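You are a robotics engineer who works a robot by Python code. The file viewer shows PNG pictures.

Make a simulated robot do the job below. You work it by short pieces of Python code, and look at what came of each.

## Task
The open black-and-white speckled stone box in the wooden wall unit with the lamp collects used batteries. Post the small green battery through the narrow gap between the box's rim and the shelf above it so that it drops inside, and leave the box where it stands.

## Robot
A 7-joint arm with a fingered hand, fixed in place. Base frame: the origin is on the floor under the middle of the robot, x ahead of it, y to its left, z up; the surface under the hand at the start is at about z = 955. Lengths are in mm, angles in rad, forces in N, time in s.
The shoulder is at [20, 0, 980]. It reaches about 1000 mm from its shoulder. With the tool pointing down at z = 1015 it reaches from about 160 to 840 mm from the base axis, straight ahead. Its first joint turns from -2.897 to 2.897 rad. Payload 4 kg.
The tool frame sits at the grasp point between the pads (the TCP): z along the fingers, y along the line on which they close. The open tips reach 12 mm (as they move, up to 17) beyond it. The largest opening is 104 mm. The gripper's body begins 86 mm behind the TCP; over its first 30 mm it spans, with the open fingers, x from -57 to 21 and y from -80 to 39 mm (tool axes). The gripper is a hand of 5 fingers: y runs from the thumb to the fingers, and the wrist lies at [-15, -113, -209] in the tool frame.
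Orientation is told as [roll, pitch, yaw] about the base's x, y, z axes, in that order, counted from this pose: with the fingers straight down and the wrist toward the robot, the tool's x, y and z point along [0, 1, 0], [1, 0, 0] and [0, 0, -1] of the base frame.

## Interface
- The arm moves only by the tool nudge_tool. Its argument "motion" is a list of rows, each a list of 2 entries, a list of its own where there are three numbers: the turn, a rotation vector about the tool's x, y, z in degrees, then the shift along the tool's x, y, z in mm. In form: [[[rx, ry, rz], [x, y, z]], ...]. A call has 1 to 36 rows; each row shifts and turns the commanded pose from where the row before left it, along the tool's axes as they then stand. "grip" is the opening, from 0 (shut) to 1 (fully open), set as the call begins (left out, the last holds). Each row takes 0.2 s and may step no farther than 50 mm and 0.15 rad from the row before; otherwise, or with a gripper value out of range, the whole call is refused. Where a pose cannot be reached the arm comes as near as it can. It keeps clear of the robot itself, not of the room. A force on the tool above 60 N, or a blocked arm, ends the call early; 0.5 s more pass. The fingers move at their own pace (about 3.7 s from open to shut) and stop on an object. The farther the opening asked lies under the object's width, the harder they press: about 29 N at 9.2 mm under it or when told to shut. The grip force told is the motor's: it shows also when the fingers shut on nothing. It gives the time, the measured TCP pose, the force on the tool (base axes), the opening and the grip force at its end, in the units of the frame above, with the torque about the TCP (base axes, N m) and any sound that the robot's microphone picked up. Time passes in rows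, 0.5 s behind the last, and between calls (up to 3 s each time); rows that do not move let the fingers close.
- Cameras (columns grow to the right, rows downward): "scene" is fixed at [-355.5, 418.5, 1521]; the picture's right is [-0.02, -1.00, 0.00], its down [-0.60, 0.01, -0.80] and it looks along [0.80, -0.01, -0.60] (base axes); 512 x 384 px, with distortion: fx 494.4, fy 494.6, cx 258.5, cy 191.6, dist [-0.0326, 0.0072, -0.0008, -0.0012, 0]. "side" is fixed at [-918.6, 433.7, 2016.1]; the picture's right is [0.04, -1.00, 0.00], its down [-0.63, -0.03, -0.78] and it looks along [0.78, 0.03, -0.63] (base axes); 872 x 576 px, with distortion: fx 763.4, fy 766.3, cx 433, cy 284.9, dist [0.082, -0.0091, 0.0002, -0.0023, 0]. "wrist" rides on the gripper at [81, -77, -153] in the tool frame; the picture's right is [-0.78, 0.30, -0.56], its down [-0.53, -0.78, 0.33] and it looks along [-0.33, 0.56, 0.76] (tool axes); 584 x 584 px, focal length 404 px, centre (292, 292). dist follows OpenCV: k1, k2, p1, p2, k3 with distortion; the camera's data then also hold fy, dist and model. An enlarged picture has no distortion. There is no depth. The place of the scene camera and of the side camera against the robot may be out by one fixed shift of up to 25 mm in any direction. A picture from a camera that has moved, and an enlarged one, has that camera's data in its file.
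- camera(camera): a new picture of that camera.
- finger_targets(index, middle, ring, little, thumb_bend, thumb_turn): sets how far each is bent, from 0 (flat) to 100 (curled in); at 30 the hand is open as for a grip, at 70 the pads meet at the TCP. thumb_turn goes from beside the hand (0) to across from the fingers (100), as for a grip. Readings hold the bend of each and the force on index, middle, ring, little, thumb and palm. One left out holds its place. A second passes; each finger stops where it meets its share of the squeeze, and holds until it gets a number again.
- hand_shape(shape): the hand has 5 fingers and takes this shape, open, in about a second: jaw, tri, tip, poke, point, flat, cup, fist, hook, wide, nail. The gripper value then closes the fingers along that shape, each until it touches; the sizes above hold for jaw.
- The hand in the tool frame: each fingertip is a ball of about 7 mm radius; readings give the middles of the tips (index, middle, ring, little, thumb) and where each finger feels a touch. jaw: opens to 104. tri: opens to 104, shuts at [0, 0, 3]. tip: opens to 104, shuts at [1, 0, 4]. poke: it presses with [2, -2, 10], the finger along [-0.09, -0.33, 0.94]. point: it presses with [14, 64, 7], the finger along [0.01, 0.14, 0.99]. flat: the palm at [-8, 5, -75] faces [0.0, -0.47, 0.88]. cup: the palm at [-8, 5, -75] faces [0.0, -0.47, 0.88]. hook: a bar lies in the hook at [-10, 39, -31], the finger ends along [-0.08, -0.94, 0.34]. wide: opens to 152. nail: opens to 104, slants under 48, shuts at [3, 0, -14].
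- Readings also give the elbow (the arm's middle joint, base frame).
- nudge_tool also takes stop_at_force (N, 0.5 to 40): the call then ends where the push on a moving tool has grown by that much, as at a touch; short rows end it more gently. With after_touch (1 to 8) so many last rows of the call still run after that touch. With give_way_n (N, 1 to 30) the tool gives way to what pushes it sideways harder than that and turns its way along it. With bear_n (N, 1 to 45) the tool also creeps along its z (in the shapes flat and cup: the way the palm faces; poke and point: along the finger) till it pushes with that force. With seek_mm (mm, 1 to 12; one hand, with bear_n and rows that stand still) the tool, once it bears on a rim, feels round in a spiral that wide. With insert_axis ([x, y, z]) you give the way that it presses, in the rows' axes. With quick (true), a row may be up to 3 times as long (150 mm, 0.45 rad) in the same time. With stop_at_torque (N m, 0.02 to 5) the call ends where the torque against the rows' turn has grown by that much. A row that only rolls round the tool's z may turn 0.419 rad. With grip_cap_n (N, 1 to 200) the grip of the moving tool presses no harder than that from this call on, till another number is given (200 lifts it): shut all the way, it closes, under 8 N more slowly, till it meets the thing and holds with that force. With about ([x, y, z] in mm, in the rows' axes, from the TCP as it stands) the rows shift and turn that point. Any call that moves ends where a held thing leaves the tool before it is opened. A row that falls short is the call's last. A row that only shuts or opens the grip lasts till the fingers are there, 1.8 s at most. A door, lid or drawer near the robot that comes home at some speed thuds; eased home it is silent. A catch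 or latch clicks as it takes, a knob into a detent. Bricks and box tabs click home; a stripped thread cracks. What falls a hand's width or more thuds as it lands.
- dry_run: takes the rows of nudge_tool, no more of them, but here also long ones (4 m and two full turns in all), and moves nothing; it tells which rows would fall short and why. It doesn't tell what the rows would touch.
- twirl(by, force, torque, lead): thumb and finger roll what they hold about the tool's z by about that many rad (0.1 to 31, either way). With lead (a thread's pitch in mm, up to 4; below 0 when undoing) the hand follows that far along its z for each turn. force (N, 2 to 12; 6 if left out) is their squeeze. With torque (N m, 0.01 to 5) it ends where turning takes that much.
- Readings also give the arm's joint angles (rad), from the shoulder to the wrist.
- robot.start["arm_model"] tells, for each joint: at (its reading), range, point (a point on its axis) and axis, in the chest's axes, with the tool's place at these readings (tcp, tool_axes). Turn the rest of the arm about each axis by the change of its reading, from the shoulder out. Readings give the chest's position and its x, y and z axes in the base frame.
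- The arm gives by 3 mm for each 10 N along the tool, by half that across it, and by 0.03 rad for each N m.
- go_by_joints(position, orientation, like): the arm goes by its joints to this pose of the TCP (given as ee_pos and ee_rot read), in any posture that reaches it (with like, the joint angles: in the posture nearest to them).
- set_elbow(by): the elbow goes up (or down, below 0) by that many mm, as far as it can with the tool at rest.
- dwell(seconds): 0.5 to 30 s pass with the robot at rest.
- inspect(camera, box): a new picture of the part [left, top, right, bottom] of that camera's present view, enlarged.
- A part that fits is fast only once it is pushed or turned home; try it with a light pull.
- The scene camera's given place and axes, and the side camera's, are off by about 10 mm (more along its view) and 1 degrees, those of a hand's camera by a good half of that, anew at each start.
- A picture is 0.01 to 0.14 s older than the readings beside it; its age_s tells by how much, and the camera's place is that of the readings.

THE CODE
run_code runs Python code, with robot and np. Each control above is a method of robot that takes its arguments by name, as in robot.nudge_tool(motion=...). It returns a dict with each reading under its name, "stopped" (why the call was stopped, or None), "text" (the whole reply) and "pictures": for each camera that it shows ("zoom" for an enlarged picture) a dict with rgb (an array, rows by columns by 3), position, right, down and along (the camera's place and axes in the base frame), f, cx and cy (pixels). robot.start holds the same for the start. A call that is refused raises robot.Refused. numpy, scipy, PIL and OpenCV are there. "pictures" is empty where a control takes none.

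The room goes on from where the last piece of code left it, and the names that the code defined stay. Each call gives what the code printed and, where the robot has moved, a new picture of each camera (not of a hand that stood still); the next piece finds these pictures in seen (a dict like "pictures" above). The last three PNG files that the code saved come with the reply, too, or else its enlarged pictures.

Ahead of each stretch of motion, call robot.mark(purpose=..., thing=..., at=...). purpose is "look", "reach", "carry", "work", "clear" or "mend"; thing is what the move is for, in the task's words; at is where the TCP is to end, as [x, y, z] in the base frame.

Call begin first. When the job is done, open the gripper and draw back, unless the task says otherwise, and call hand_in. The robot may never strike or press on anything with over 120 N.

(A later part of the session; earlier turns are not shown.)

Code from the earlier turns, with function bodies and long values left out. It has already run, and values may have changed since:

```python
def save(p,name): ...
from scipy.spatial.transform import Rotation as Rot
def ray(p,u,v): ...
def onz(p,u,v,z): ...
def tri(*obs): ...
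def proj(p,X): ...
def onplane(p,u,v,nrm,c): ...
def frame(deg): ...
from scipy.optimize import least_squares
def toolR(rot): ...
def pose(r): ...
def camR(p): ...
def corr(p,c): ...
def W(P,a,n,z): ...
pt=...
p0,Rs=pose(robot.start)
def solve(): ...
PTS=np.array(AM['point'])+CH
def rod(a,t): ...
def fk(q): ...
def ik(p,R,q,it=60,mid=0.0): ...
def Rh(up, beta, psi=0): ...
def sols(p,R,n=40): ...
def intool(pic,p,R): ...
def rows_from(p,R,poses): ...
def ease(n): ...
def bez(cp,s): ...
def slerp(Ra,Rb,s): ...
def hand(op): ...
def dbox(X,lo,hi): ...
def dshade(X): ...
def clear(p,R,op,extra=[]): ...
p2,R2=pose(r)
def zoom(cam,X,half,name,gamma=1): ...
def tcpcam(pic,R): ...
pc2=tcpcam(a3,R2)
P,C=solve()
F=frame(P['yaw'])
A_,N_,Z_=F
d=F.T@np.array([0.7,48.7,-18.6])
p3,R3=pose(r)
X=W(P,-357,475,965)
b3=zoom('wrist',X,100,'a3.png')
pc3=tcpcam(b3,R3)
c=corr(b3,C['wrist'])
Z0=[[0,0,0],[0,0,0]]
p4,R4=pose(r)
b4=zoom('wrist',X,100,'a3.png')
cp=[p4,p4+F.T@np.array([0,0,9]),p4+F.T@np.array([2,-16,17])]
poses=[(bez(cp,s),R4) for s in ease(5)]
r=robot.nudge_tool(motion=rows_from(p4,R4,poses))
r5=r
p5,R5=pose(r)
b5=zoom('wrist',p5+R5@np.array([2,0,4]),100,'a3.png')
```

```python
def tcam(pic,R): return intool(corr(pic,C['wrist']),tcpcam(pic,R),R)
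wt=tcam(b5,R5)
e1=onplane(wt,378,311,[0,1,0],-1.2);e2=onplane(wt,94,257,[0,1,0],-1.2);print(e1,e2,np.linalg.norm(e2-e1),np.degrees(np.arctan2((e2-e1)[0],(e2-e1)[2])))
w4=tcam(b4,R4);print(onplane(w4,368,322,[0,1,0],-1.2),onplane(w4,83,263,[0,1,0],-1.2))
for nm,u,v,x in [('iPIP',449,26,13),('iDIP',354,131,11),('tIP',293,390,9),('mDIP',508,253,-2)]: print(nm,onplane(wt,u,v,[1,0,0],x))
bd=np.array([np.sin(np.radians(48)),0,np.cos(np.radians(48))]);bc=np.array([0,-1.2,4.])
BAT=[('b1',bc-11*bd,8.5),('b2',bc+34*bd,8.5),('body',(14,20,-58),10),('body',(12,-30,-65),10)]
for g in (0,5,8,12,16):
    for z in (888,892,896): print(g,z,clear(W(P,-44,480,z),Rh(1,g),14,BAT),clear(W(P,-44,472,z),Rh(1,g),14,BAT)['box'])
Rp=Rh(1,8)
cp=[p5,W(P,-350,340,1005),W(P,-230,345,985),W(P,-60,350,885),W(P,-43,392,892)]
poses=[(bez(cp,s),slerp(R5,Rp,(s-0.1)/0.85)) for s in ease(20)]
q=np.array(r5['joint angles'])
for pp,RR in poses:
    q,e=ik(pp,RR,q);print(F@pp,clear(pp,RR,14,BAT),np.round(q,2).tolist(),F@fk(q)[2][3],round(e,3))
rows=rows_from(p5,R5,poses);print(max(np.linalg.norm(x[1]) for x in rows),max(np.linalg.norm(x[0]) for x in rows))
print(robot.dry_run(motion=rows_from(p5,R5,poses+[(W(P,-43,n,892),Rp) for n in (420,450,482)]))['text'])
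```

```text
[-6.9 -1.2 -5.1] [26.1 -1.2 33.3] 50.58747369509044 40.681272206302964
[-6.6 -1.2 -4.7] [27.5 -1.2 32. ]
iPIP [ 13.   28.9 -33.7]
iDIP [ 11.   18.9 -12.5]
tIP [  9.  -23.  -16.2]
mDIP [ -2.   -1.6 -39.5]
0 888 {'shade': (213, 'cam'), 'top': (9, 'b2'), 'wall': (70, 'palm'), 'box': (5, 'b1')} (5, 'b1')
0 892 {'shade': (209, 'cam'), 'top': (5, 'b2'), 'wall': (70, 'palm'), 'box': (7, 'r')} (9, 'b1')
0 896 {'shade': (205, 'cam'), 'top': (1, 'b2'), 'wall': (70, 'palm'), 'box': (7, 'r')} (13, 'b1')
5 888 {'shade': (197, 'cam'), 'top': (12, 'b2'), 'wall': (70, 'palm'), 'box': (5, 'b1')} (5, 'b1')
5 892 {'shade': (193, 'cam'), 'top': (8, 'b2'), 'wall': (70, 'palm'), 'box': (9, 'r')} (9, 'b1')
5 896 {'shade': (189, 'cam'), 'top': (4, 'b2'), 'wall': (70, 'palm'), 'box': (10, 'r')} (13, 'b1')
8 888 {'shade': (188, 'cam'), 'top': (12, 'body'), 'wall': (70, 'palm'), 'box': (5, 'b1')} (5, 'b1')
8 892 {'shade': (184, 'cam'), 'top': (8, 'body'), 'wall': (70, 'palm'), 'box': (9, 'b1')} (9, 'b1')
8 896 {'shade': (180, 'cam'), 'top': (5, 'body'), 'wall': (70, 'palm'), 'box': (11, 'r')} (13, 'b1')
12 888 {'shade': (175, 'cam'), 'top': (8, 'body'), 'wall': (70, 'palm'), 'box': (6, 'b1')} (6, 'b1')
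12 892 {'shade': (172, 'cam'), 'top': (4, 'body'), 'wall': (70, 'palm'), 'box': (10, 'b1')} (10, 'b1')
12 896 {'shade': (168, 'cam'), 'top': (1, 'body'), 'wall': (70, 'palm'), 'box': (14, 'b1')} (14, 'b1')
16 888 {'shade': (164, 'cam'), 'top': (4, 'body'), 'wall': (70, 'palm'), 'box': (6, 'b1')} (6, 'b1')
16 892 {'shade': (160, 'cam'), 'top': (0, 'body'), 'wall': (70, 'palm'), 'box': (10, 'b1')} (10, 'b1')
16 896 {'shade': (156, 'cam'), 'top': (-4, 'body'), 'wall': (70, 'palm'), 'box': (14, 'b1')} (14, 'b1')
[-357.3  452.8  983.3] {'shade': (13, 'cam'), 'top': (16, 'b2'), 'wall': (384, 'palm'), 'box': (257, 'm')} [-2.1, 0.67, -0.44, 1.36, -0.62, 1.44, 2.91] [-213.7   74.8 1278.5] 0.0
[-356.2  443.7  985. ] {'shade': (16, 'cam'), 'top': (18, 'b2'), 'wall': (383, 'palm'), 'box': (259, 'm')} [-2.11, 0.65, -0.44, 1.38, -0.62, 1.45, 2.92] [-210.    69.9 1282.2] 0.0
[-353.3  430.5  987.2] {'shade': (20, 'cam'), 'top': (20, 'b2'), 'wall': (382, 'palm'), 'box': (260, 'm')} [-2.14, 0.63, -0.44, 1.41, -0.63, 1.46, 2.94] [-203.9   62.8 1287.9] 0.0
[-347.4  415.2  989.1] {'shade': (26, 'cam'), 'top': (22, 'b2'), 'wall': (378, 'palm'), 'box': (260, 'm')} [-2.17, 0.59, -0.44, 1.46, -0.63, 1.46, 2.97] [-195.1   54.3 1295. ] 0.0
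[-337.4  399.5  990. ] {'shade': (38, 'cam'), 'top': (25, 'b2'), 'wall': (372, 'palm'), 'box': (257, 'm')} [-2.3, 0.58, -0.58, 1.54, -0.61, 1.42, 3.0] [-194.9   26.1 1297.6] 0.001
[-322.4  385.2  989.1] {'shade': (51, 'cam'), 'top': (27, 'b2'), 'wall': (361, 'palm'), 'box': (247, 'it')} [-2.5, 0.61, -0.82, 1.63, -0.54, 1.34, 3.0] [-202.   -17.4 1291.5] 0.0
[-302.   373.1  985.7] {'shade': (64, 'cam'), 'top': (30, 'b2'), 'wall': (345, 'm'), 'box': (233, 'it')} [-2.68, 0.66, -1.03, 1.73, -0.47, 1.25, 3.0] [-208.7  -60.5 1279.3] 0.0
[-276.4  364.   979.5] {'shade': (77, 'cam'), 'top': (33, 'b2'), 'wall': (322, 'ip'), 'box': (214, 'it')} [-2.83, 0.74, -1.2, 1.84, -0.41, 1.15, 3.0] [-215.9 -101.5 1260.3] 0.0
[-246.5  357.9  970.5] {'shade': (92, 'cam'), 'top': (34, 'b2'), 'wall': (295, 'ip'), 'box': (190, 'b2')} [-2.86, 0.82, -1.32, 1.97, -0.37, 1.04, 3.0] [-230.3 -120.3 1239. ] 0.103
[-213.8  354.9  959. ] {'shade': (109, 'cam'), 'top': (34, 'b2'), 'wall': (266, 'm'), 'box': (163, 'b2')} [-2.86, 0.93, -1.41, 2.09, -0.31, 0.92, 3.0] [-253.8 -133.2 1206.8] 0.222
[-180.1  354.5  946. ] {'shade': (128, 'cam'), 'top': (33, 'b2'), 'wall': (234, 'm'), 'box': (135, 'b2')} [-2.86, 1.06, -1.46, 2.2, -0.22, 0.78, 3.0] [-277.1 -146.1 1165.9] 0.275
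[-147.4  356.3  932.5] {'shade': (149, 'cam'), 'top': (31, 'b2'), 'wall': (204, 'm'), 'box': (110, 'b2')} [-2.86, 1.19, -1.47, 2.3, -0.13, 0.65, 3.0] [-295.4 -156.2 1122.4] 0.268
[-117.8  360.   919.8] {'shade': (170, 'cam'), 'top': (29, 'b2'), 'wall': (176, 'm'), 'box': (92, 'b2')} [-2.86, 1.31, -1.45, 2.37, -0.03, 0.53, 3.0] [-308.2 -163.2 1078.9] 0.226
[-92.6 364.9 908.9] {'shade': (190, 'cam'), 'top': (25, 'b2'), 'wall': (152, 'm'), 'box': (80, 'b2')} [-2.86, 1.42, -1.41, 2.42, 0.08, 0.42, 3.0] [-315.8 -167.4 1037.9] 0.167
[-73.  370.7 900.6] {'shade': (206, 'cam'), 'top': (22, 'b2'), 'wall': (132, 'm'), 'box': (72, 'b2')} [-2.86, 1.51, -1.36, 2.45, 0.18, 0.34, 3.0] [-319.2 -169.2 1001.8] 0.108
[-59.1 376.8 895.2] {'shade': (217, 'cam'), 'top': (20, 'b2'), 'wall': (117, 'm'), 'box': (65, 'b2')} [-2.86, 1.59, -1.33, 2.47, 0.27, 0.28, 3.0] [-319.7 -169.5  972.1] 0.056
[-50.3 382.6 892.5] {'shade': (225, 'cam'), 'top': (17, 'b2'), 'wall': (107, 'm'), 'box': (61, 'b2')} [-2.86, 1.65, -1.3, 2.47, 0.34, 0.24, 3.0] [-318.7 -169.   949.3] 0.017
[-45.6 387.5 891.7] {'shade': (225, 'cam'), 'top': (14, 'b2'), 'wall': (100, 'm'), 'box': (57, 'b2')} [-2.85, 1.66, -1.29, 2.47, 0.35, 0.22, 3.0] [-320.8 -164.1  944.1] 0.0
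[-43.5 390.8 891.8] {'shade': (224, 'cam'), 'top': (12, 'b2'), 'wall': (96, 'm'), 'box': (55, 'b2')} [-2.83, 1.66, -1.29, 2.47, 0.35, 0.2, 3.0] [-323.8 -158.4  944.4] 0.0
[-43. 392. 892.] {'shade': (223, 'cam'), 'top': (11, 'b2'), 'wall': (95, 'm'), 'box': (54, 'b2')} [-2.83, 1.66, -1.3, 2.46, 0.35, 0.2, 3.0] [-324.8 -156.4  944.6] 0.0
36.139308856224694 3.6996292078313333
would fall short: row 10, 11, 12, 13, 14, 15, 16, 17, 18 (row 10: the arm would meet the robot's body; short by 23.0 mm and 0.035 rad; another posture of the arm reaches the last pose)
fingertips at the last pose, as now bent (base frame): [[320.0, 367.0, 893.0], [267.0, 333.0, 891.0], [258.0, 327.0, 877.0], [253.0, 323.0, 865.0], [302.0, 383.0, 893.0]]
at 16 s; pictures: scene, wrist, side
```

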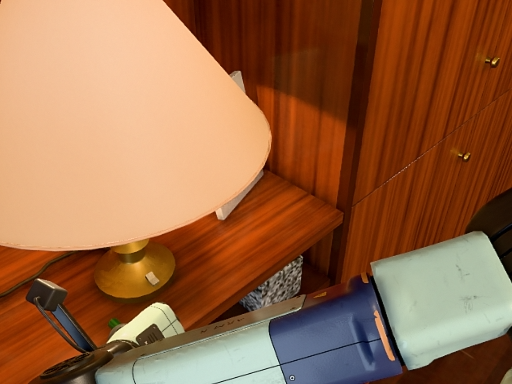

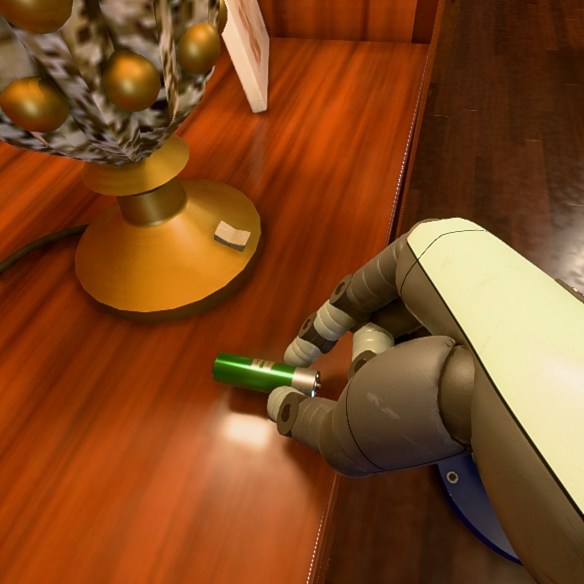

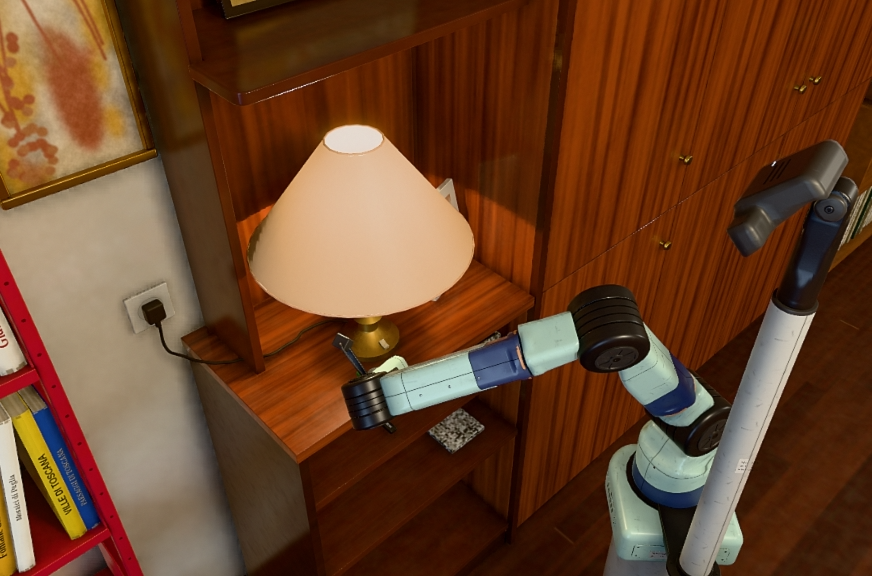

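```python
SH=PTS[1];WR=Rs.T@(PTS[5]-p0);L1=np.linalg.norm(PTS[3]-PTS[1]);L2=np.linalg.norm(PTS[5]-PTS[3]);print(WR,L1,L2)
_,Rz0,ps0,ax0=fk(np.zeros(7));print(np.round(ax0,2).tolist())
def wrap(a): return (a+np.pi)%(2*np.pi)-np.pi
def aik(p,R,sw,bs=1,bw=1):
    w=p+R@WR;d=w-SH;D=np.linalg.norm(d);u=d/D
    up=Z_-u*u[2];up/=np.linalg.norm(up);lf=np.cross(up,u)
    x=(D*D+L1*L1-L2*L2)/(2*D);e=SH+u*x+np.sqrt(L1*L1-x*x)*(up*np.cos(sw)+lf*np.sin(sw))
    ua=(e-SH)/L1;fa=(w-e)/L2;q=np.zeros(7)
    q[1]=bs*np.arccos(ua[2]);q[0]=wrap(-np.arctan2(bs*ua[1],bs*ua[0]))
    Ra=rod(ax0[0],q[0])@rod(ax0[1],q[1]);f=Ra.T@fa
    q[3]=np.arccos(f[2]);q[2]=np.arctan2(f[1],f[0])
    Rb=Ra@rod(ax0[2],q[2])@rod(ax0[3],q[3]);M=Rb.T@R@Rz0.T
    B=np.c_[np.cross(ax0[5],ax0[4]),ax0[5],ax0[4]]
    a,b,c=Rot.from_matrix(B.T@M@B).as_euler('ZYZ')
    if bw<0: a,b,c=wrap(a+np.pi),-b,wrap(c+np.pi)
    q[4:]=a,b,c*np.sign(ax0[6]@ax0[4]);return q,e
for sw in (0,20,30): print(sw,np.round(aik(p5,R5,np.radians(sw))[0],2).tolist())
for psi in (0,-15,-30,15):
  for n in (392,480):
    print('psi',psi,'n',n)
    for sw in (-60,-30,0,20,40,60,80):
        q,e=aik(W(P,-43,n,892),Rh(1,8,psi),np.radians(sw));print('  ',sw,np.round(q,2).tolist(),F@e)
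```

```text
[ -13.6 -116.1 -208.5] 380.00032894722614 380.0884896968073
[[0.0, 0.0, -1.0], [-0.0, 1.0, 0.0], [-0.0, 0.0, 1.0], [-0.0, 1.0, -0.0], [-0.0, 0.0, 1.0], [-0.0, 1.0, -0.0], [0.0, 0.0, 1.0]]
0 [-1.81, 0.63, 0.0, 1.35, -0.85, 1.56, 3.04]
20 [-2.15, 0.69, -0.54, 1.35, -0.56, 1.42, 2.87]
30 [-2.28, 0.76, -0.78, 1.35, -0.41, 1.37, 2.77]
psi 0 n 392
   -60 [-0.52, 1.21, 1.09, 2.46, -2.22, 2.38, -2.08] [ 108.6  355.6 1115.4]
   -30 [-0.87, 0.81, 0.72, 2.46, -1.88, 1.94, -1.81] [ -10.3  288.6 1241.2]
   0 [-1.58, 0.63, 0.0, 2.46, -1.69, 1.45, -1.71] [-145.9  170.6 1287.2]
   20 [-2.09, 0.72, -0.52, 2.46, -1.58, 1.13, -1.68] [-227.6   79.  1266.5]
   40 [-2.44, 0.93, -0.88, 2.46, -1.45, 0.8, -1.7] [-290.7  -10.2 1206.8]
   60 [-2.65, 1.21, -1.09, 2.46, -1.23, 0.48, -1.83] [-327.4  -86.4 1115.4]
   80 [-2.78, 1.51, -1.24, 2.46, -0.51, 0.21, -2.47] [-333.5 -140.2 1003.4]
psi 0 n 480
   -60 [-0.38, 1.22, 1.12, 2.28, -2.48, 2.19, -2.39] [ 153.9  341.1 1111.7]
   -30 [-0.72, 0.84, 0.72, 2.28, -2.11, 1.83, -2.04] [  32.9  294.8 1234.8]
   0 [-1.38, 0.66, 0.0, 2.28, -1.87, 1.4, -1.85] [-116.4  207.7 1279.8]
   20 [-1.85, 0.74, -0.51, 2.28, -1.75, 1.09, -1.77] [-212.   138.3 1259.5]
   40 [-2.18, 0.95, -0.88, 2.28, -1.63, 0.77, -1.72] [-290.7   69.3 1201.2]
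   60 [-2.37, 1.22, -1.12, 2.28, -1.48, 0.46, -1.73] [-343.2    9.2 1111.7]
   80 [-2.49, 1.51, -1.29, 2.28, -1.0, 0.15, -2.07] [-363.1  -34.8 1002.1]
psi -15 n 392
   -60 [-0.61, 1.21, 1.12, 2.3, -1.88, 2.44, -1.91] [  77.3  364.1 1112.2]
   -30 [-0.94, 0.83, 0.72, 2.3, -1.6, 1.97, -1.81] [ -30.6  291.3 1235.6]
   0 [-1.61, 0.66, 0.0, 2.3, -1.39, 1.49, -1.84] [-156.6  171.9 1280.8]
   20 [-2.09, 0.74, -0.52, 2.3, -1.23, 1.18, -1.93] [-233.8   81.9 1260.5]
   40 [-2.42, 0.95, -0.88, 2.3, -1.0, 0.9, -2.09] [-294.7   -3.9 1201.9]
   60 [-2.61, 1.21, -1.12, 2.3, -0.63, 0.67, -2.4] [-331.8  -75.  1112.2]
   80 [-2.73, 1.51, -1.29, 2.3, -0.05, 0.56, -2.93] [-340.7 -123.  1002.2]
psi -15 n 480
   -60 [-0.51, 1.23, 1.12, 2.11, -2.2, 2.33, -2.26] [ 111.4  358.5 1105.7]
   -30 [-0.83, 0.87, 0.7, 2.11, -1.82, 1.91, -2.03] [   0.9  304.4 1224.3]
   0 [-1.43, 0.71, 0.0, 2.11, -1.55, 1.46, -1.98] [-136.1  211.8 1267.7]
   20 [-1.87, 0.79, -0.49, 2.11, -1.36, 1.16, -2.02] [-224.   140.8 1248.2]
   40 [-2.17, 0.98, -0.86, 2.11, -1.13, 0.87, -2.13] [-296.7   72.3 1191.9]
   60 [-2.36, 1.23, -1.12, 2.11, -0.76, 0.63, -2.39] [-345.4   14.5 1105.7]
   80 [-2.46, 1.52, -1.32, 2.11, -0.14, 0.49, -2.91] [-364.3  -25.6 1000. ]
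psi -30 n 392
   -60 [-0.66, 1.23, 1.12, 2.12, -1.62, 2.48, -1.77] [  60.7  368.9 1106.2]
   -30 [-0.98, 0.87, 0.7, 2.12, -1.39, 2.02, -1.81] [ -41.   298.8 1225.1]
   0 [-1.58, 0.71, 0.0, 2.12, -1.16, 1.59, -1.95] [-163.1  186.6 1268.7]
   20 [-2.02, 0.78, -0.5, 2.12, -0.97, 1.32, -2.1] [-239.7  103.  1249.1]
   40 [-2.33, 0.98, -0.87, 2.12, -0.72, 1.09, -2.31] [-301.5   24.  1192.7]
   60 [-2.51, 1.23, -1.12, 2.12, -0.38, 0.93, -2.62] [-341.1  -40.7 1106.2]
   80 [-2.62, 1.52, -1.32, 2.12, 0.03, 0.88, -3.0] [-353.7  -83.5 1000.1]
psi -30 n 480
   -60 [-0.6, 1.26, 1.11, 1.91, -1.96, 2.42, -2.14] [  81.6  368.7 1096.9]
   -30 [-0.9, 0.92, 0.67, 1.91, -1.59, 2.0, -2.03] [ -20.3  314.9 1209.1]
   0 [-1.44, 0.78, 0.0, 1.91, -1.3, 1.58, -2.09] [-148.3  226.5 1250.2]
   20 [-1.82, 0.85, -0.47, 1.91, -1.08, 1.31, -2.2] [-231.1  159.8 1231.7]
   40 [-2.1, 1.02, -0.84, 1.91, -0.81, 1.08, -2.38] [-300.1   96.2 1178.5]
   60 [-2.28, 1.26, -1.11, 1.91, -0.46, 0.91, -2.65] [-347.2   43.4 1096.9]
   80 [-2.37, 1.53, -1.33, 1.91, -0.03, 0.84, -3.01] [-366.4    7.7  996.9]
psi 15 n 392
   -60 [-0.34, 1.21, 1.04, 2.61, -2.65, 2.25, -2.31] [ 166.   334.5 1114.7]
   -30 [-0.73, 0.82, 0.69, 2.61, -2.28, 1.93, -1.86] [  30.2  290.4 1239.8]
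   0 [-1.45, 0.64, 0.0, 2.61, -2.1, 1.51, -1.57] [-125.4  191.8 1285.6]
   20 [-1.97, 0.72, -0.5, 2.61, -2.04, 1.22, -1.4] [-219.5  108.5 1265. ]
   40 [-2.33, 0.93, -0.84, 2.61, -2.03, 0.91, -1.23] [-292.4   22.6 1205.6]
   60 [-2.56, 1.21, -1.04, 2.61, -2.11, 0.62, -1.0] [-335.3  -55.6 1114.7]
   80 [-2.71, 1.51, -1.17, 2.61, -2.44, 0.35, -0.53] [-343.1 -116.5 1003.1]
psi 15 n 480
   -60 [-0.19, 1.21, 1.1, 2.41, -2.8, 1.98, -2.53] [ 211.8  308.2 1114.8]
   -30 [-0.55, 0.82, 0.72, 2.41, -2.48, 1.74, -2.08] [  79.8  282.5 1240.1]
   0 [-1.24, 0.63, 0.0, 2.41, -2.29, 1.4, -1.73] [ -85.4  216.2 1285.9]
   20 [-1.75, 0.72, -0.52, 2.41, -2.23, 1.14, -1.51] [-192.1  157.9 1265.3]
   40 [-2.08, 0.93, -0.88, 2.41, -2.23, 0.88, -1.28] [-280.9   96.4 1205.9]
   60 [-2.29, 1.21, -1.1, 2.41, -2.33, 0.63, -0.97] [-341.2   39.1 1114.8]
   80 [-2.41, 1.51, -1.26, 2.41, -2.65, 0.43, -0.46] [-365.6   -7.1 1003.1]
at 16 s; pictures: none, as the robot has not moved
```

```python
q5_,_=ik(p5,R5,np.array(r5['joint angles']))
for sw in (20,35,50):
    qe,_=aik(W(P,-43,388,892),Rp,np.radians(sw),1,-1)
    print('sw',sw,np.round(qe,2).tolist())
    for s in np.linspace(0,1,11):
        pp,RR,ps,_=fk(q5_*(1-s)+qe*s);print('  ',F@pp,np.round(F@RR[:,2],2).tolist(),np.round(F@RR[:,1],2).tolist(),clear(pp,RR,14,BAT))
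```

```text
sw 20 [-2.11, 0.72, -0.52, 2.47, 1.57, -1.13, 1.46]
   [-357.6  456.1  982.7] [0.01, 0.64, -0.77] [1.0, -0.01, 0.0] {'shade': (13, 'cam'), 'top': (16, 'b2'), 'wall': (384, 'palm'), 'box': (257, 'm')}
   [-381.9  431.6  901. ] [-0.2, 0.45, -0.87] [0.98, 0.12, -0.17] {'shade': (71, 'cam'), 'top': (-4, 'ip'), 'wall': (392, 'palm'), 'box': (245, 'palm')}
   [-406.3  403.6  841.4] [-0.4, 0.3, -0.87] [0.91, 0.18, -0.36] {'shade': (103, 'wr'), 'top': (30, 'palm'), 'wall': (402, 'palm'), 'box': (245, 'palm')}
   [-425.8  383.9  803.8] [-0.58, 0.23, -0.79] [0.82, 0.2, -0.54] {'shade': (128, 'wr'), 'top': (28, 'cam'), 'wall': (410, 'palm'), 'box': (254, 'palm')}
   [-433.3  379.5  784.4] [-0.7, 0.24, -0.67] [0.71, 0.21, -0.67] {'shade': (154, 'wr'), 'top': (11, 'cam'), 'wall': (393, 'wr'), 'box': (255, 'palm')}
   [-421.3  390.7  778.1] [-0.77, 0.34, -0.54] [0.63, 0.24, -0.74] {'shade': (179, 'wr'), 'top': (13, 'cam'), 'wall': (366, 'wr'), 'box': (240, 'palm')}
   [-384.2  411.6  781. ] [-0.75, 0.49, -0.44] [0.62, 0.29, -0.73] {'shade': (203, 'wr'), 'top': (28, 'cam'), 'wall': (339, 'wr'), 'box': (205, 'palm')}
   [-320.7  431.6  792.1] [-0.66, 0.66, -0.35] [0.68, 0.33, -0.66] {'shade': (207, 'cam'), 'top': (53, 'cam'), 'wall': (297, 'cam'), 'box': (151, 'palm')}
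   [-235.4  439.6  812.7] [-0.49, 0.82, -0.28] [0.81, 0.31, -0.5] {'shade': (205, 'cam'), 'top': (79, 'body'), 'wall': (232, 'palm'), 'box': (92, 'ik')}
   [-138.2  426.4  845.4] [-0.27, 0.94, -0.22] [0.94, 0.2, -0.28] {'shade': (210, 'cam'), 'top': (59, 'b2'), 'wall': (158, 'palm'), 'box': (35, 'it')}
   [-42.9 387.9 892. ] [0.0, 0.99, -0.14] [1.0, -0.0, -0.0] {'shade': (225, 'cam'), 'top': (14, 'b2'), 'wall': (97, 'm'), 'box': (57, 'b2')}
sw 35 [-2.38, 0.87, -0.8, 2.47, 1.66, -0.88, 1.45]
   [-357.6  456.1  982.7] [0.01, 0.64, -0.77] [1.0, -0.01, 0.0] {'shade': (13, 'cam'), 'top': (16, 'b2'), 'wall': (384, 'palm'), 'box': (257, 'm')}
   [-378.1  426.4  898.3] [-0.17, 0.45, -0.88] [0.99, 0.1, -0.13] {'shade': (76, 'cam'), 'top': (2, 'ip'), 'wall': (391, 'palm'), 'box': (245, 'palm')}
   [-396.5  394.6  834. ] [-0.34, 0.3, -0.89] [0.94, 0.16, -0.3] {'shade': (116, 'wr'), 'top': (40, 'palm'), 'wall': (398, 'palm'), 'box': (243, 'palm')}
   [-410.1  371.6  789.8] [-0.49, 0.22, -0.84] [0.87, 0.18, -0.46] {'shade': (143, 'wr'), 'top': (21, 'cam'), 'wall': (403, 'palm'), 'box': (250, 'palm')}
   [-413.8  364.   763.3] [-0.62, 0.23, -0.75] [0.79, 0.19, -0.59] {'shade': (170, 'wr'), 'top': (13, 'cam'), 'wall': (400, 'palm'), 'box': (249, 'palm')}
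   [-401.2  372.6  751.5] [-0.69, 0.32, -0.65] [0.72, 0.21, -0.66] {'shade': (195, 'wr'), 'top': (22, 'cam'), 'wall': (376, 'wr'), 'box': (234, 'palm')}
   [-366.9  392.7  752.5] [-0.69, 0.47, -0.56] [0.71, 0.26, -0.66] {'shade': (218, 'wr'), 'top': (37, 'cam'), 'wall': (348, 'wr'), 'box': (200, 'palm')}
   [-308.7  414.8  766.4] [-0.62, 0.64, -0.46] [0.75, 0.29, -0.59] {'shade': (220, 'cam'), 'top': (58, 'cam'), 'wall': (297, 'palm'), 'box': (150, 'palm')}
   [-229.3  427.8  794.1] [-0.47, 0.8, -0.37] [0.85, 0.29, -0.45] {'shade': (213, 'cam'), 'top': (88, 'cam'), 'wall': (229, 'palm'), 'box': (93, 'ip')}
   [-136.7  421.2  836.3] [-0.26, 0.93, -0.27] [0.95, 0.19, -0.24] {'shade': (214, 'cam'), 'top': (70, 'b2'), 'wall': (159, 'palm'), 'box': (36, 'b2')}
   [-42.9 387.9 892. ] [0.0, 0.99, -0.14] [1.0, -0.0, -0.0] {'shade': (226, 'cam'), 'top': (14, 'b2'), 'wall': (97, 'm'), 'box': (57, 'b2')}
sw 50 [-2.57, 1.06, -1.0, 2.47, 1.79, -0.63, 1.39]
   [-357.6  456.1  982.7] [0.01, 0.64, -0.77] [1.0, -0.01, 0.0] {'shade': (13, 'cam'), 'top': (16, 'b2'), 'wall': (384, 'palm'), 'box': (257, 'm')}
   [-373.5  420.7  892. ] [-0.13, 0.45, -0.89] [0.99, 0.09, -0.1] {'shade': (85, 'cam'), 'top': (9, 'ip'), 'wall': (390, 'palm'), 'box': (242, 'm')}
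   [-385.1  384.4  821. ] [-0.27, 0.29, -0.92] [0.96, 0.14, -0.24] {'shade': (131, 'wr'), 'top': (44, 'cam'), 'wall': (393, 'palm'), 'box': (240, 'palm')}
   [-391.7  357.6  769.7] [-0.4, 0.2, -0.89] [0.91, 0.15, -0.38] {'shade': (163, 'wr'), 'top': (12, 'cam'), 'wall': (394, 'palm'), 'box': (245, 'palm')}
   [-390.   347.   736.4] [-0.52, 0.21, -0.83] [0.86, 0.15, -0.49] {'shade': (193, 'wr'), 'top': (20, 'cam'), 'wall': (387, 'palm'), 'box': (242, 'palm')}
   [-375.   353.9  719.5] [-0.59, 0.29, -0.75] [0.81, 0.17, -0.56] {'shade': (217, 'wr'), 'top': (32, 'cam'), 'wall': (368, 'palm'), 'box': (226, 'palm')}
   [-341.8  374.   719.2] [-0.6, 0.44, -0.67] [0.79, 0.21, -0.57] {'shade': (238, 'wr'), 'top': (45, 'cam'), 'wall': (334, 'palm'), 'box': (193, 'palm')}
   [-288.2  398.7  736.5] [-0.55, 0.61, -0.57] [0.82, 0.25, -0.51] {'shade': (241, 'cam'), 'top': (62, 'cam'), 'wall': (283, 'palm'), 'box': (147, 'palm')}
   [-215.9  416.5  772.4] [-0.42, 0.78, -0.46] [0.89, 0.25, -0.39] {'shade': (227, 'cam'), 'top': (89, 'cam'), 'wall': (221, 'palm'), 'box': (89, 'ip')}
   [-131.   416.   825.8] [-0.24, 0.92, -0.32] [0.96, 0.18, -0.2] {'shade': (219, 'cam'), 'top': (82, 'b2'), 'wall': (156, 'palm'), 'box': (32, 'b2')}
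   [-42.9 387.9 892. ] [0.0, 0.99, -0.14] [1.0, -0.0, -0.0] {'shade': (226, 'cam'), 'top': (14, 'b2'), 'wall': (97, 'm'), 'box': (57, 'b2')}
at 16 s; pictures: none, as the robot has not moved
```

```python
def swivel(ps):
    u=ps[5]-SH;u/=np.linalg.norm(u);up=Z_-u*u[2];up/=np.linalg.norm(up);e=ps[3]-SH
    return np.degrees(np.arctan2(e@np.cross(up,u),e@up))
def plan(swe,pe,Re,wsw=0.003,wj=1.0,N=16):
    qe,_=aik(pe,Re,np.radians(swe),1,-1);qe,_=ik(pe,Re,qe)
    ref=[p5,W(P,-350,345,1010),W(P,-200,360,1010),W(P,-60,335,900),pe]
    ss=np.linspace(0,1,N+1)
    def qs(x,ss): 
        c=[q5_]+list(x.reshape(-1,7))+[qe];return np.array([bez(c,s) for s in ss])
    def res(x):
        Q=qs(x,ss);fs=[fk(q) for q in Q];Pp=np.array([f[0] for f in fs]);r=[]
        r+=list((np.diff(Pp,axis=0)/60).ravel());r+=list((np.diff(Pp,2,axis=0)/25).ravel())
        rv=np.array([Rot.from_matrix(b[1]@a[1].T).as_rotvec() for a,b in zip(fs,fs[1:])]);r+=list((rv*3).ravel())+list((np.diff(rv,axis=0)*4).ravel())
        r+=list((np.diff(Q,axis=0)*wj).ravel())
        for s,f in zip(ss,fs):
            r.append((swivel(f[2])-(17+(swe-17)*s))*wsw*3)
            need=min(40,14+200*s,14+200*(1-s))
            for c,rad in ((bc+34*bd,8.5),((0,0,3),9),((-42,10,-39),9)):
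                r.append(max(0,need-(dbox(F@(f[0]+f[1]@np.array(c)),(P['aL'],P['nF'],P['zT']-P['th']),(P['aR'],900,P['zT']))-rad))/8)
            r.append(max(0,min(45,12+150*s)-(dshade(F@(f[0]+f[1]@np.array([86,-85,-167])))-28))/8)
        return np.array(r)
    x0=np.array([q5_+(qe-q5_)*s for s in np.linspace(0,1,6)[1:-1]]);
    for i,s in enumerate(np.linspace(0,1,6)[1:-1]): x0[i,1]-=0.3*np.sin(np.pi*s)
    sol=least_squares(res,x0.ravel(),max_nfev=60)
    return lambda s: qs(sol.x,s)
pe=W(P,-43,388,892);plans={}
for swe in (25,45,60):
    f=plan(swe,pe,Rp);plans[swe]=f;Q=f(ease(24));poses=[fk(q)[:2] for q in Q]
    print('swe',swe)
    for q,(pp,RR) in list(zip(Q,poses))[1::2]: print('  ',F@pp,np.round(F@RR[:,2],2).tolist(),np.round(F@RR[:,1],2).tolist(),np.round(q,2).tolist(),{k:v[0] for k,v in clear(pp,RR,14,BAT).items()})
    print(robot.dry_run(motion=rows_from(p5,R5,poses+[(W(P,-43,n,892),Rp) for n in (420,450,482)]))['text'])
```

```text
swe 25
   [-351.9  448.7  985.8] [0.0, 0.66, -0.75] [1.0, 0.0, 0.01] [-2.16, 0.65, -0.51, 1.4, -0.62, 1.41, 2.92] {'shade': 15, 'top': 20, 'wall': 378, 'box': 254}
   [-337.2  428.5  995. ] [-0.03, 0.71, -0.71] [1.0, 0.05, -0.0] [-2.35, 0.61, -0.7, 1.54, -0.6, 1.31, 2.94] {'shade': 23, 'top': 30, 'wall': 363, 'box': 248}
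   [-313.3  402.  1002.4] [-0.11, 0.74, -0.67] [0.99, 0.11, -0.04] [-2.63, 0.59, -1.01, 1.72, -0.55, 1.15, 2.94] {'shade': 36, 'top': 41, 'wall': 338, 'box': 239}
   [-278.8  377.1  997.6] [-0.21, 0.74, -0.64] [0.98, 0.18, -0.11] [-2.93, 0.62, -1.35, 1.93, -0.43, 0.94, 2.88] {'shade': 51, 'top': 40, 'wall': 304, 'box': 218}
   [-237.3  357.4  979.9] [-0.32, 0.74, -0.6] [0.95, 0.25, -0.19] [-3.14, 0.72, -1.62, 2.16, -0.25, 0.68, 2.75] {'shade': 76, 'top': 40, 'wall': 265, 'box': 188}
   [-195.6  346.8  949.5] [-0.41, 0.74, -0.53] [0.91, 0.33, -0.26] [-3.2, 0.85, -1.72, 2.38, 0.01, 0.39, 2.55] {'shade': 114, 'top': 41, 'wall': 226, 'box': 153}
   [-153.4  347.5  914.6] [-0.46, 0.76, -0.46] [0.89, 0.37, -0.27] [-3.11, 0.91, -1.64, 2.55, 0.37, 0.08, 2.27] {'shade': 159, 'top': 42, 'wall': 188, 'box': 113}
   [-112.1  354.3  890.3] [-0.42, 0.81, -0.4] [0.9, 0.36, -0.22] [-2.93, 0.88, -1.41, 2.64, 0.79, -0.22, 1.97] {'shade': 197, 'top': 44, 'wall': 156, 'box': 80}
   [-80.8 363.1 881.5] [-0.32, 0.89, -0.33] [0.95, 0.28, -0.15] [-2.69, 0.8, -1.12, 2.64, 1.17, -0.52, 1.7] {'shade': 219, 'top': 41, 'wall': 130, 'box': 66}
   [-61.  373.1 884. ] [-0.17, 0.95, -0.25] [0.98, 0.16, -0.08] [-2.46, 0.75, -0.86, 2.58, 1.44, -0.78, 1.53] {'shade': 225, 'top': 31, 'wall': 114, 'box': 60}
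   [-48.2 383.2 889.7] [-0.05, 0.98, -0.17] [1.0, 0.04, -0.03] [-2.28, 0.75, -0.69, 2.5, 1.57, -0.97, 1.47] {'shade': 225, 'top': 19, 'wall': 103, 'box': 58}
   [-43. 388. 892.] [-0.0, 0.99, -0.14] [1.0, 0.0, -0.0] [-2.21, 0.76, -0.63, 2.47, 1.6, -1.04, 1.46] {'shade': 225, 'top': 13, 'wall': 97, 'box': 57}
would fall short: row 13, 14, 15, 16, 17, 18, 19, 20, 21, 22, 23 (row 13: the arm would meet the robot's body; short by 25.0 mm and 0.052 rad; another posture of the arm reaches the last pose)
fingertips at the last pose, as now bent (base frame): [[320.0, 367.0, 893.0], [267.0, 332.0, 892.0], [258.0, 327.0, 877.0], [253.0, 323.0, 866.0], [303.0, 383.0, 893.0]]
swe 45
   [-351.9  448.9  985.8] [0.01, 0.66, -0.75] [1.0, 0.0, 0.01] [-2.15, 0.66, -0.51, 1.4, -0.62, 1.41, 2.92] {'shade': 15, 'top': 20, 'wall': 378, 'box': 254}
   [-337.   429.2  995.1] [-0.02, 0.71, -0.71] [1.0, 0.03, 0.01] [-2.33, 0.62, -0.69, 1.53, -0.6, 1.33, 2.94] {'shade': 23, 'top': 30, 'wall': 364, 'box': 249}
   [-313.   403.5 1002.9] [-0.07, 0.74, -0.67] [1.0, 0.08, -0.01] [-2.6, 0.6, -0.97, 1.7, -0.55, 1.19, 2.94] {'shade': 35, 'top': 41, 'wall': 341, 'box': 240}
   [-278.9  379.2  998.8] [-0.15, 0.76, -0.64] [0.99, 0.14, -0.07] [-2.88, 0.64, -1.29, 1.9, -0.45, 1.0, 2.9] {'shade': 51, 'top': 41, 'wall': 308, 'box': 220}
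   [-237.7  359.5  983. ] [-0.24, 0.76, -0.6] [0.97, 0.2, -0.13] [-3.1, 0.75, -1.56, 2.11, -0.28, 0.77, 2.79] {'shade': 74, 'top': 40, 'wall': 271, 'box': 190}
   [-195.4  346.8  955.8] [-0.32, 0.77, -0.55] [0.95, 0.26, -0.19] [-3.18, 0.9, -1.69, 2.33, -0.03, 0.51, 2.61] {'shade': 111, 'top': 41, 'wall': 233, 'box': 156}
   [-153.5  344.   922.6] [-0.38, 0.79, -0.48] [0.92, 0.32, -0.21] [-3.14, 1.02, -1.66, 2.51, 0.33, 0.24, 2.35] {'shade': 153, 'top': 44, 'wall': 197, 'box': 118}
   [-112.9  348.4  898.2] [-0.37, 0.83, -0.41] [0.93, 0.32, -0.19] [-3.03, 1.05, -1.5, 2.62, 0.76, -0.02, 2.04] {'shade': 192, 'top': 45, 'wall': 162, 'box': 88}
   [-81.1 357.3 888.2] [-0.3, 0.89, -0.34] [0.95, 0.26, -0.14] [-2.87, 1.02, -1.29, 2.64, 1.18, -0.26, 1.76] {'shade': 216, 'top': 41, 'wall': 134, 'box': 73}
   [-60.5 369.9 887.3] [-0.17, 0.95, -0.25] [0.98, 0.16, -0.07] [-2.7, 0.99, -1.1, 2.58, 1.5, -0.48, 1.55] {'shade': 224, 'top': 31, 'wall': 116, 'box': 64}
   [-47.9 382.3 890.2] [-0.05, 0.98, -0.18] [1.0, 0.05, -0.02] [-2.57, 0.99, -0.98, 2.51, 1.69, -0.65, 1.45] {'shade': 226, 'top': 19, 'wall': 103, 'box': 58}
   [-43. 388. 892.] [-0.0, 0.99, -0.14] [1.0, 0.0, -0.0] [-2.51, 1.0, -0.94, 2.47, 1.74, -0.72, 1.42] {'shade': 225, 'top': 13, 'wall': 97, 'box': 57}
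would fall short: row 12, 13, 14, 15, 16, 17, 18, 19, 20, 21, 22, 23 (row 12: the arm would meet the robot's body; short by 8.0 mm and 0.017 rad; another posture of the arm reaches the last pose)
fingertips at the last pose, as now bent (base frame): [[320.0, 367.0, 893.0], [267.0, 332.0, 891.0], [258.0, 327.0, 877.0], [253.0, 323.0, 865.0], [302.0, 383.0, 893.0]]
swe 60
   [-351.6  455.7  953.4] [0.0, 0.63, -0.78] [1.0, -0.01, -0.0] [-2.1, 0.7, -0.47, 1.4, -0.59, 1.37, 2.92] {'shade': 36, 'top': -14, 'wall': 377, 'box': 238}
   [-332.8  453.1  891.1] [-0.03, 0.62, -0.79] [1.0, 0.01, -0.03] [-2.16, 0.75, -0.56, 1.52, -0.51, 1.2, 2.96] {'shade': 92, 'top': -8, 'wall': 356, 'box': 200}
   [-304.1  449.2  835.3] [-0.09, 0.61, -0.79] [1.0, 0.03, -0.08] [-2.25, 0.82, -0.7, 1.68, -0.4, 0.95, 2.96] {'shade': 145, 'top': 20, 'wall': 323, 'box': 164}
   [-269.6  445.   804.8] [-0.16, 0.63, -0.76] [0.99, 0.07, -0.15] [-2.36, 0.9, -0.89, 1.84, -0.23, 0.69, 2.87] {'shade': 173, 'top': 25, 'wall': 284, 'box': 129}
   [-230.4  439.1  798. ] [-0.23, 0.66, -0.72] [0.97, 0.12, -0.19] [-2.48, 0.98, -1.06, 2.01, 0.02, 0.46, 2.69] {'shade': 179, 'top': 33, 'wall': 241, 'box': 93}
   [-188.9  431.1  805.5] [-0.28, 0.71, -0.65] [0.96, 0.17, -0.22] [-2.57, 1.06, -1.18, 2.18, 0.35, 0.26, 2.42] {'shade': 176, 'top': 57, 'wall': 199, 'box': 61}
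   [-148.7  422.6  820.6] [-0.29, 0.79, -0.54] [0.95, 0.2, -0.22] [-2.62, 1.12, -1.23, 2.32, 0.74, 0.07, 2.11] {'shade': 179, 'top': 73, 'wall': 162, 'box': 45}
   [-112.6  413.7  839.8] [-0.26, 0.87, -0.43] [0.96, 0.21, -0.18] [-2.64, 1.13, -1.2, 2.42, 1.13, -0.11, 1.82] {'shade': 192, 'top': 71, 'wall': 136, 'box': 18}
   [-83.4 404.2 859.2] [-0.19, 0.93, -0.32] [0.98, 0.16, -0.11] [-2.65, 1.14, -1.14, 2.47, 1.46, -0.27, 1.59] {'shade': 207, 'top': 48, 'wall': 120, 'box': 19}
   [-62.  395.5 875.5] [-0.1, 0.97, -0.23] [0.99, 0.09, -0.05] [-2.65, 1.15, -1.1, 2.48, 1.71, -0.39, 1.43] {'shade': 218, 'top': 29, 'wall': 106, 'box': 37}
   [-48.1 389.9 887.3] [-0.03, 0.99, -0.17] [1.0, 0.02, -0.01] [-2.66, 1.19, -1.09, 2.48, 1.87, -0.46, 1.34] {'shade': 224, 'top': 17, 'wall': 100, 'box': 51}
   [-43. 388. 892.] [-0.0, 0.99, -0.14] [1.0, 0.0, -0.0] [-2.66, 1.21, -1.09, 2.47, 1.93, -0.48, 1.3] {'shade': 225, 'top': 13, 'wall': 97, 'box': 57}
every row is in reach
fingertips at the last pose, as now bent (base frame): [[320.0, 366.0, 893.0], [267.0, 332.0, 892.0], [258.0, 327.0, 877.0], [253.0, 323.0, 866.0], [302.0, 383.0, 893.0]]
at 16 s; pictures: scene, wrist, side
```

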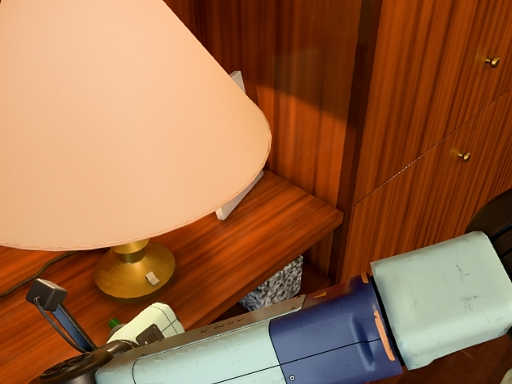

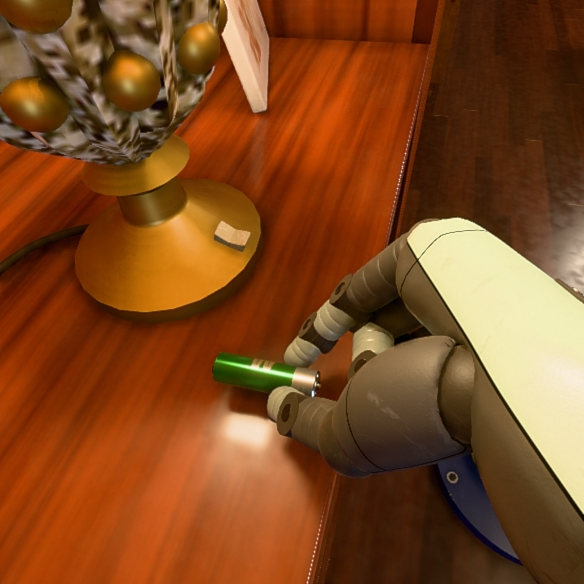

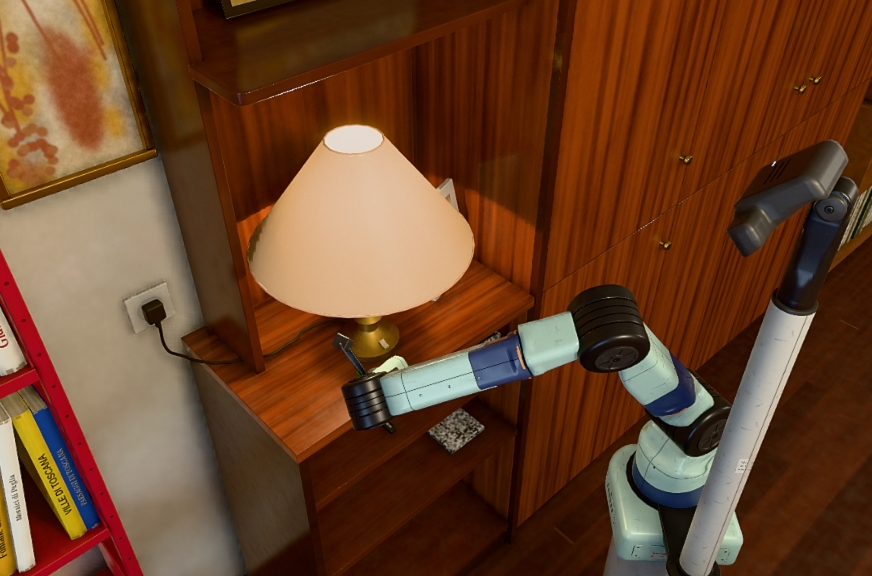

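```python
def plan(swe,pe,Re,wsw=0.003,wj=1.0,N=18,q1min=-2.62,x0=None):
    qe,_=aik(pe,Re,np.radians(swe),1,-1);qe,_=ik(pe,Re,qe)
    ss=np.linspace(0,1,N+1)
    from scipy.special import comb
    def qs(x,ss):
        c=np.array([q5_]+list(x.reshape(-1,7))+[qe]);m=len(c)-1;ss=np.array(ss)[:,None];k=np.arange(m+1)
        return (comb(m,k)*ss**k*(1-ss)**(m-k))@c
    def res(x):
        Q=qs(x,ss);fs=[fk(q) for q in Q];Pp=np.array([f[0] for f in fs]);r=[]
        r+=list((np.diff(Pp,axis=0)/60).ravel());r+=list((np.diff(Pp,2,axis=0)/20).ravel())
        rv=Rot.from_matrix(np.array([b[1]@a[1].T for a,b in zip(fs,fs[1:])])).as_rotvec();r+=list((rv*3).ravel())+list((np.diff(rv,axis=0)*6).ravel())
        r+=list((np.diff(Q,axis=0)*wj).ravel())
        r+=list(np.maximum(0,q1min-Q[:,0])*10)+list(np.maximum(0,Q[:,3]-2.55)*10)+list(np.maximum(0,Q[:,6]-2.92)*10)
        for s,f in zip(ss,fs):
            r.append((swivel(f[2])-(17+(swe-17)*s))*wsw*3)
            need=min(35,14+200*s,14+200*(1-s))
            for c,rad in ((bc+34*bd,8.5),((0,0,3),9),((-42,10,-39),9),((11,25,-68),13),((86,-85,-167),28)):
                r.append(max(0,need-(dbox(F@(f[0]+f[1]@np.array(c)),(P['aL'],P['nF'],0),(P['aR'],900,P['zT']))-rad))/8)
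            r.append(max(0,min(45,12+150*s)-(dshade(F@(f[0]+f[1]@np.array([86,-85,-167])))-28))/8)
        return np.array(r)
    if x0 is None:
        Qr=plans[45](ss);x0=least_squares(lambda x:(qs(x,ss)-Qr).ravel(),np.zeros(28)).x
    sol=least_squares(res,x0.ravel(),max_nfev=60)
    return lambda s: qs(sol.x,s)
pl2={}
for swe in (35,50):
    f=plan(swe,pe,Rp);pl2[swe]=f;Q=f(ease(24));poses=[fk(q)[:2] for q in Q]
    print('swe',swe)
    for q,(pp,RR) in list(zip(Q,poses))[1::2]: print('  ',F@pp,np.round(F@RR[:,2],2).tolist(),np.round(F@RR[:,1],2).tolist(),np.round(q,2).tolist(),round(swivel(fk(q)[2])),{k:v[0] for k,v in clear(pp,RR,14,BAT).items()})
    print(robot.dry_run(motion=rows_from(p5,R5,poses+[(W(P,-43,n,892),Rp) for n in (420,450,482)]))['text'])
```

```text
swe 35
   [-354.   446.1  987.7] [-0.0, 0.64, -0.76] [1.0, 0.01, 0.01] [-2.11, 0.64, -0.44, 1.39, -0.64, 1.43, 2.91] 15 {'shade': 13, 'top': 21, 'wall': 380, 'box': 257}
   [-348.1  415.9  998. ] [-0.04, 0.65, -0.76] [1.0, 0.06, 0.0] [-2.21, 0.56, -0.48, 1.5, -0.66, 1.41, 2.92] 15 {'shade': 25, 'top': 31, 'wall': 374, 'box': 263}
   [-338.5  377.5  998.4] [-0.11, 0.62, -0.77] [0.99, 0.13, -0.04] [-2.37, 0.47, -0.59, 1.64, -0.62, 1.34, 2.92] 15 {'shade': 45, 'top': 34, 'wall': 366, 'box': 265}
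   [-317.9  354.1  970.9] [-0.21, 0.56, -0.81] [0.98, 0.17, -0.13] [-2.53, 0.41, -0.77, 1.79, -0.52, 1.18, 2.88] 17 {'shade': 45, 'top': 34, 'wall': 344, 'box': 243}
   [-284.7  351.   916.1] [-0.32, 0.47, -0.82] [0.95, 0.18, -0.27] [-2.62, 0.41, -0.97, 1.97, -0.35, 0.9, 2.77] 20 {'shade': 58, 'top': 43, 'wall': 304, 'box': 193}
   [-245.3  353.2  857.5] [-0.45, 0.43, -0.78] [0.89, 0.18, -0.42] [-2.63, 0.48, -1.11, 2.17, -0.08, 0.55, 2.55] 25 {'shade': 109, 'top': 82, 'wall': 258, 'box': 146}
   [-205.3  352.9  821.8] [-0.54, 0.51, -0.67] [0.83, 0.21, -0.51] [-2.61, 0.56, -1.15, 2.37, 0.3, 0.18, 2.25] 29 {'shade': 156, 'top': 101, 'wall': 219, 'box': 123}
   [-159.2  351.6  817.8] [-0.5, 0.66, -0.55] [0.85, 0.25, -0.46] [-2.62, 0.64, -1.11, 2.52, 0.77, -0.14, 1.93] 33 {'shade': 193, 'top': 110, 'wall': 188, 'box': 97}
   [-112.   352.2  836.1] [-0.37, 0.82, -0.44] [0.92, 0.24, -0.32] [-2.63, 0.71, -1.02, 2.59, 1.22, -0.4, 1.67] 34 {'shade': 219, 'top': 87, 'wall': 160, 'box': 71}
   [-76.  361.3 861.7] [-0.2, 0.93, -0.32] [0.97, 0.15, -0.17] [-2.57, 0.78, -0.91, 2.57, 1.52, -0.62, 1.51] 35 {'shade': 229, 'top': 57, 'wall': 132, 'box': 61}
   [-52.5 378.2 883.2] [-0.05, 0.98, -0.19] [1.0, 0.05, -0.05] [-2.45, 0.84, -0.83, 2.51, 1.64, -0.8, 1.46] 35 {'shade': 228, 'top': 27, 'wall': 109, 'box': 57}
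   [-43. 388. 892.] [-0.0, 0.99, -0.14] [1.0, 0.0, -0.0] [-2.38, 0.87, -0.8, 2.47, 1.66, -0.88, 1.45] 35 {'shade': 225, 'top': 13, 'wall': 97, 'box': 57}
would fall short: row 17 (row 17: the arm would meet the robot's body; short by 19.0 mm and 0.105 rad; another posture of the arm reaches the last pose)
fingertips at the last pose, as now bent (base frame): [[320.0, 366.0, 893.0], [266.0, 332.0, 891.0], [258.0, 326.0, 876.0], [252.0, 322.0, 865.0], [302.0, 382.0, 893.0]]
swe 50
   [-354.6  445.5  987.7] [-0.0, 0.64, -0.77] [1.0, 0.01, 0.01] [-2.12, 0.64, -0.45, 1.39, -0.63, 1.43, 2.91] 16 {'shade': 13, 'top': 21, 'wall': 380, 'box': 258}
   [-350.7  415.2  998.1] [-0.05, 0.64, -0.76] [1.0, 0.07, -0.01] [-2.21, 0.56, -0.48, 1.5, -0.65, 1.4, 2.92] 15 {'shade': 26, 'top': 31, 'wall': 376, 'box': 265}
   [-344.5  377.7  998.4] [-0.14, 0.62, -0.77] [0.99, 0.14, -0.07] [-2.37, 0.46, -0.59, 1.63, -0.61, 1.32, 2.92] 15 {'shade': 45, 'top': 34, 'wall': 370, 'box': 268}
   [-326.5  354.3  970.5] [-0.25, 0.55, -0.8] [0.97, 0.19, -0.17] [-2.53, 0.4, -0.77, 1.79, -0.51, 1.15, 2.88] 17 {'shade': 45, 'top': 34, 'wall': 349, 'box': 247}
   [-293.7  350.   915.6] [-0.36, 0.45, -0.82] [0.93, 0.21, -0.3] [-2.62, 0.4, -0.96, 1.97, -0.34, 0.87, 2.73] 20 {'shade': 58, 'top': 45, 'wall': 309, 'box': 198}
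   [-253.7  352.2  858. ] [-0.49, 0.41, -0.77] [0.87, 0.22, -0.43] [-2.63, 0.46, -1.1, 2.17, -0.07, 0.52, 2.49] 24 {'shade': 109, 'top': 80, 'wall': 262, 'box': 150}
   [-212.2  353.3  822.2] [-0.56, 0.49, -0.67] [0.82, 0.26, -0.5] [-2.6, 0.55, -1.14, 2.37, 0.3, 0.14, 2.21] 29 {'shade': 156, 'top': 102, 'wall': 222, 'box': 124}
   [-163.6  352.3  816.2] [-0.51, 0.66, -0.55] [0.85, 0.3, -0.44] [-2.61, 0.65, -1.08, 2.52, 0.74, -0.18, 1.94] 32 {'shade': 195, 'top': 111, 'wall': 189, 'box': 101}
   [-114.2  352.7  833.6] [-0.37, 0.82, -0.44] [0.92, 0.26, -0.29] [-2.63, 0.76, -1.0, 2.59, 1.18, -0.41, 1.72] 36 {'shade': 223, 'top': 89, 'wall': 161, 'box': 72}
   [-76.6 361.5 859.6] [-0.2, 0.93, -0.3] [0.98, 0.16, -0.14] [-2.63, 0.89, -0.96, 2.57, 1.53, -0.55, 1.55] 41 {'shade': 234, 'top': 58, 'wall': 133, 'box': 61}
   [-52.5 378.2 882.1] [-0.06, 0.98, -0.19] [1.0, 0.05, -0.04] [-2.59, 1.01, -0.98, 2.51, 1.73, -0.61, 1.44] 47 {'shade': 230, 'top': 28, 'wall': 109, 'box': 56}
   [-43. 388. 892.] [-0.0, 0.99, -0.14] [1.0, 0.0, -0.0] [-2.57, 1.06, -1.0, 2.47, 1.79, -0.63, 1.39] 50 {'shade': 225, 'top': 13, 'wall': 97, 'box': 57}
would fall short: row 17 (row 17: the arm would meet the robot's body; short by 22.0 mm and 0.105 rad; another posture of the arm reaches the last pose)
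fingertips at the last pose, as now bent (base frame): [[320.0, 367.0, 893.0], [266.0, 333.0, 891.0], [258.0, 327.0, 877.0], [252.0, 323.0, 865.0], [302.0, 383.0, 893.0]]
at 16 s; pictures: scene, wrist, side
```

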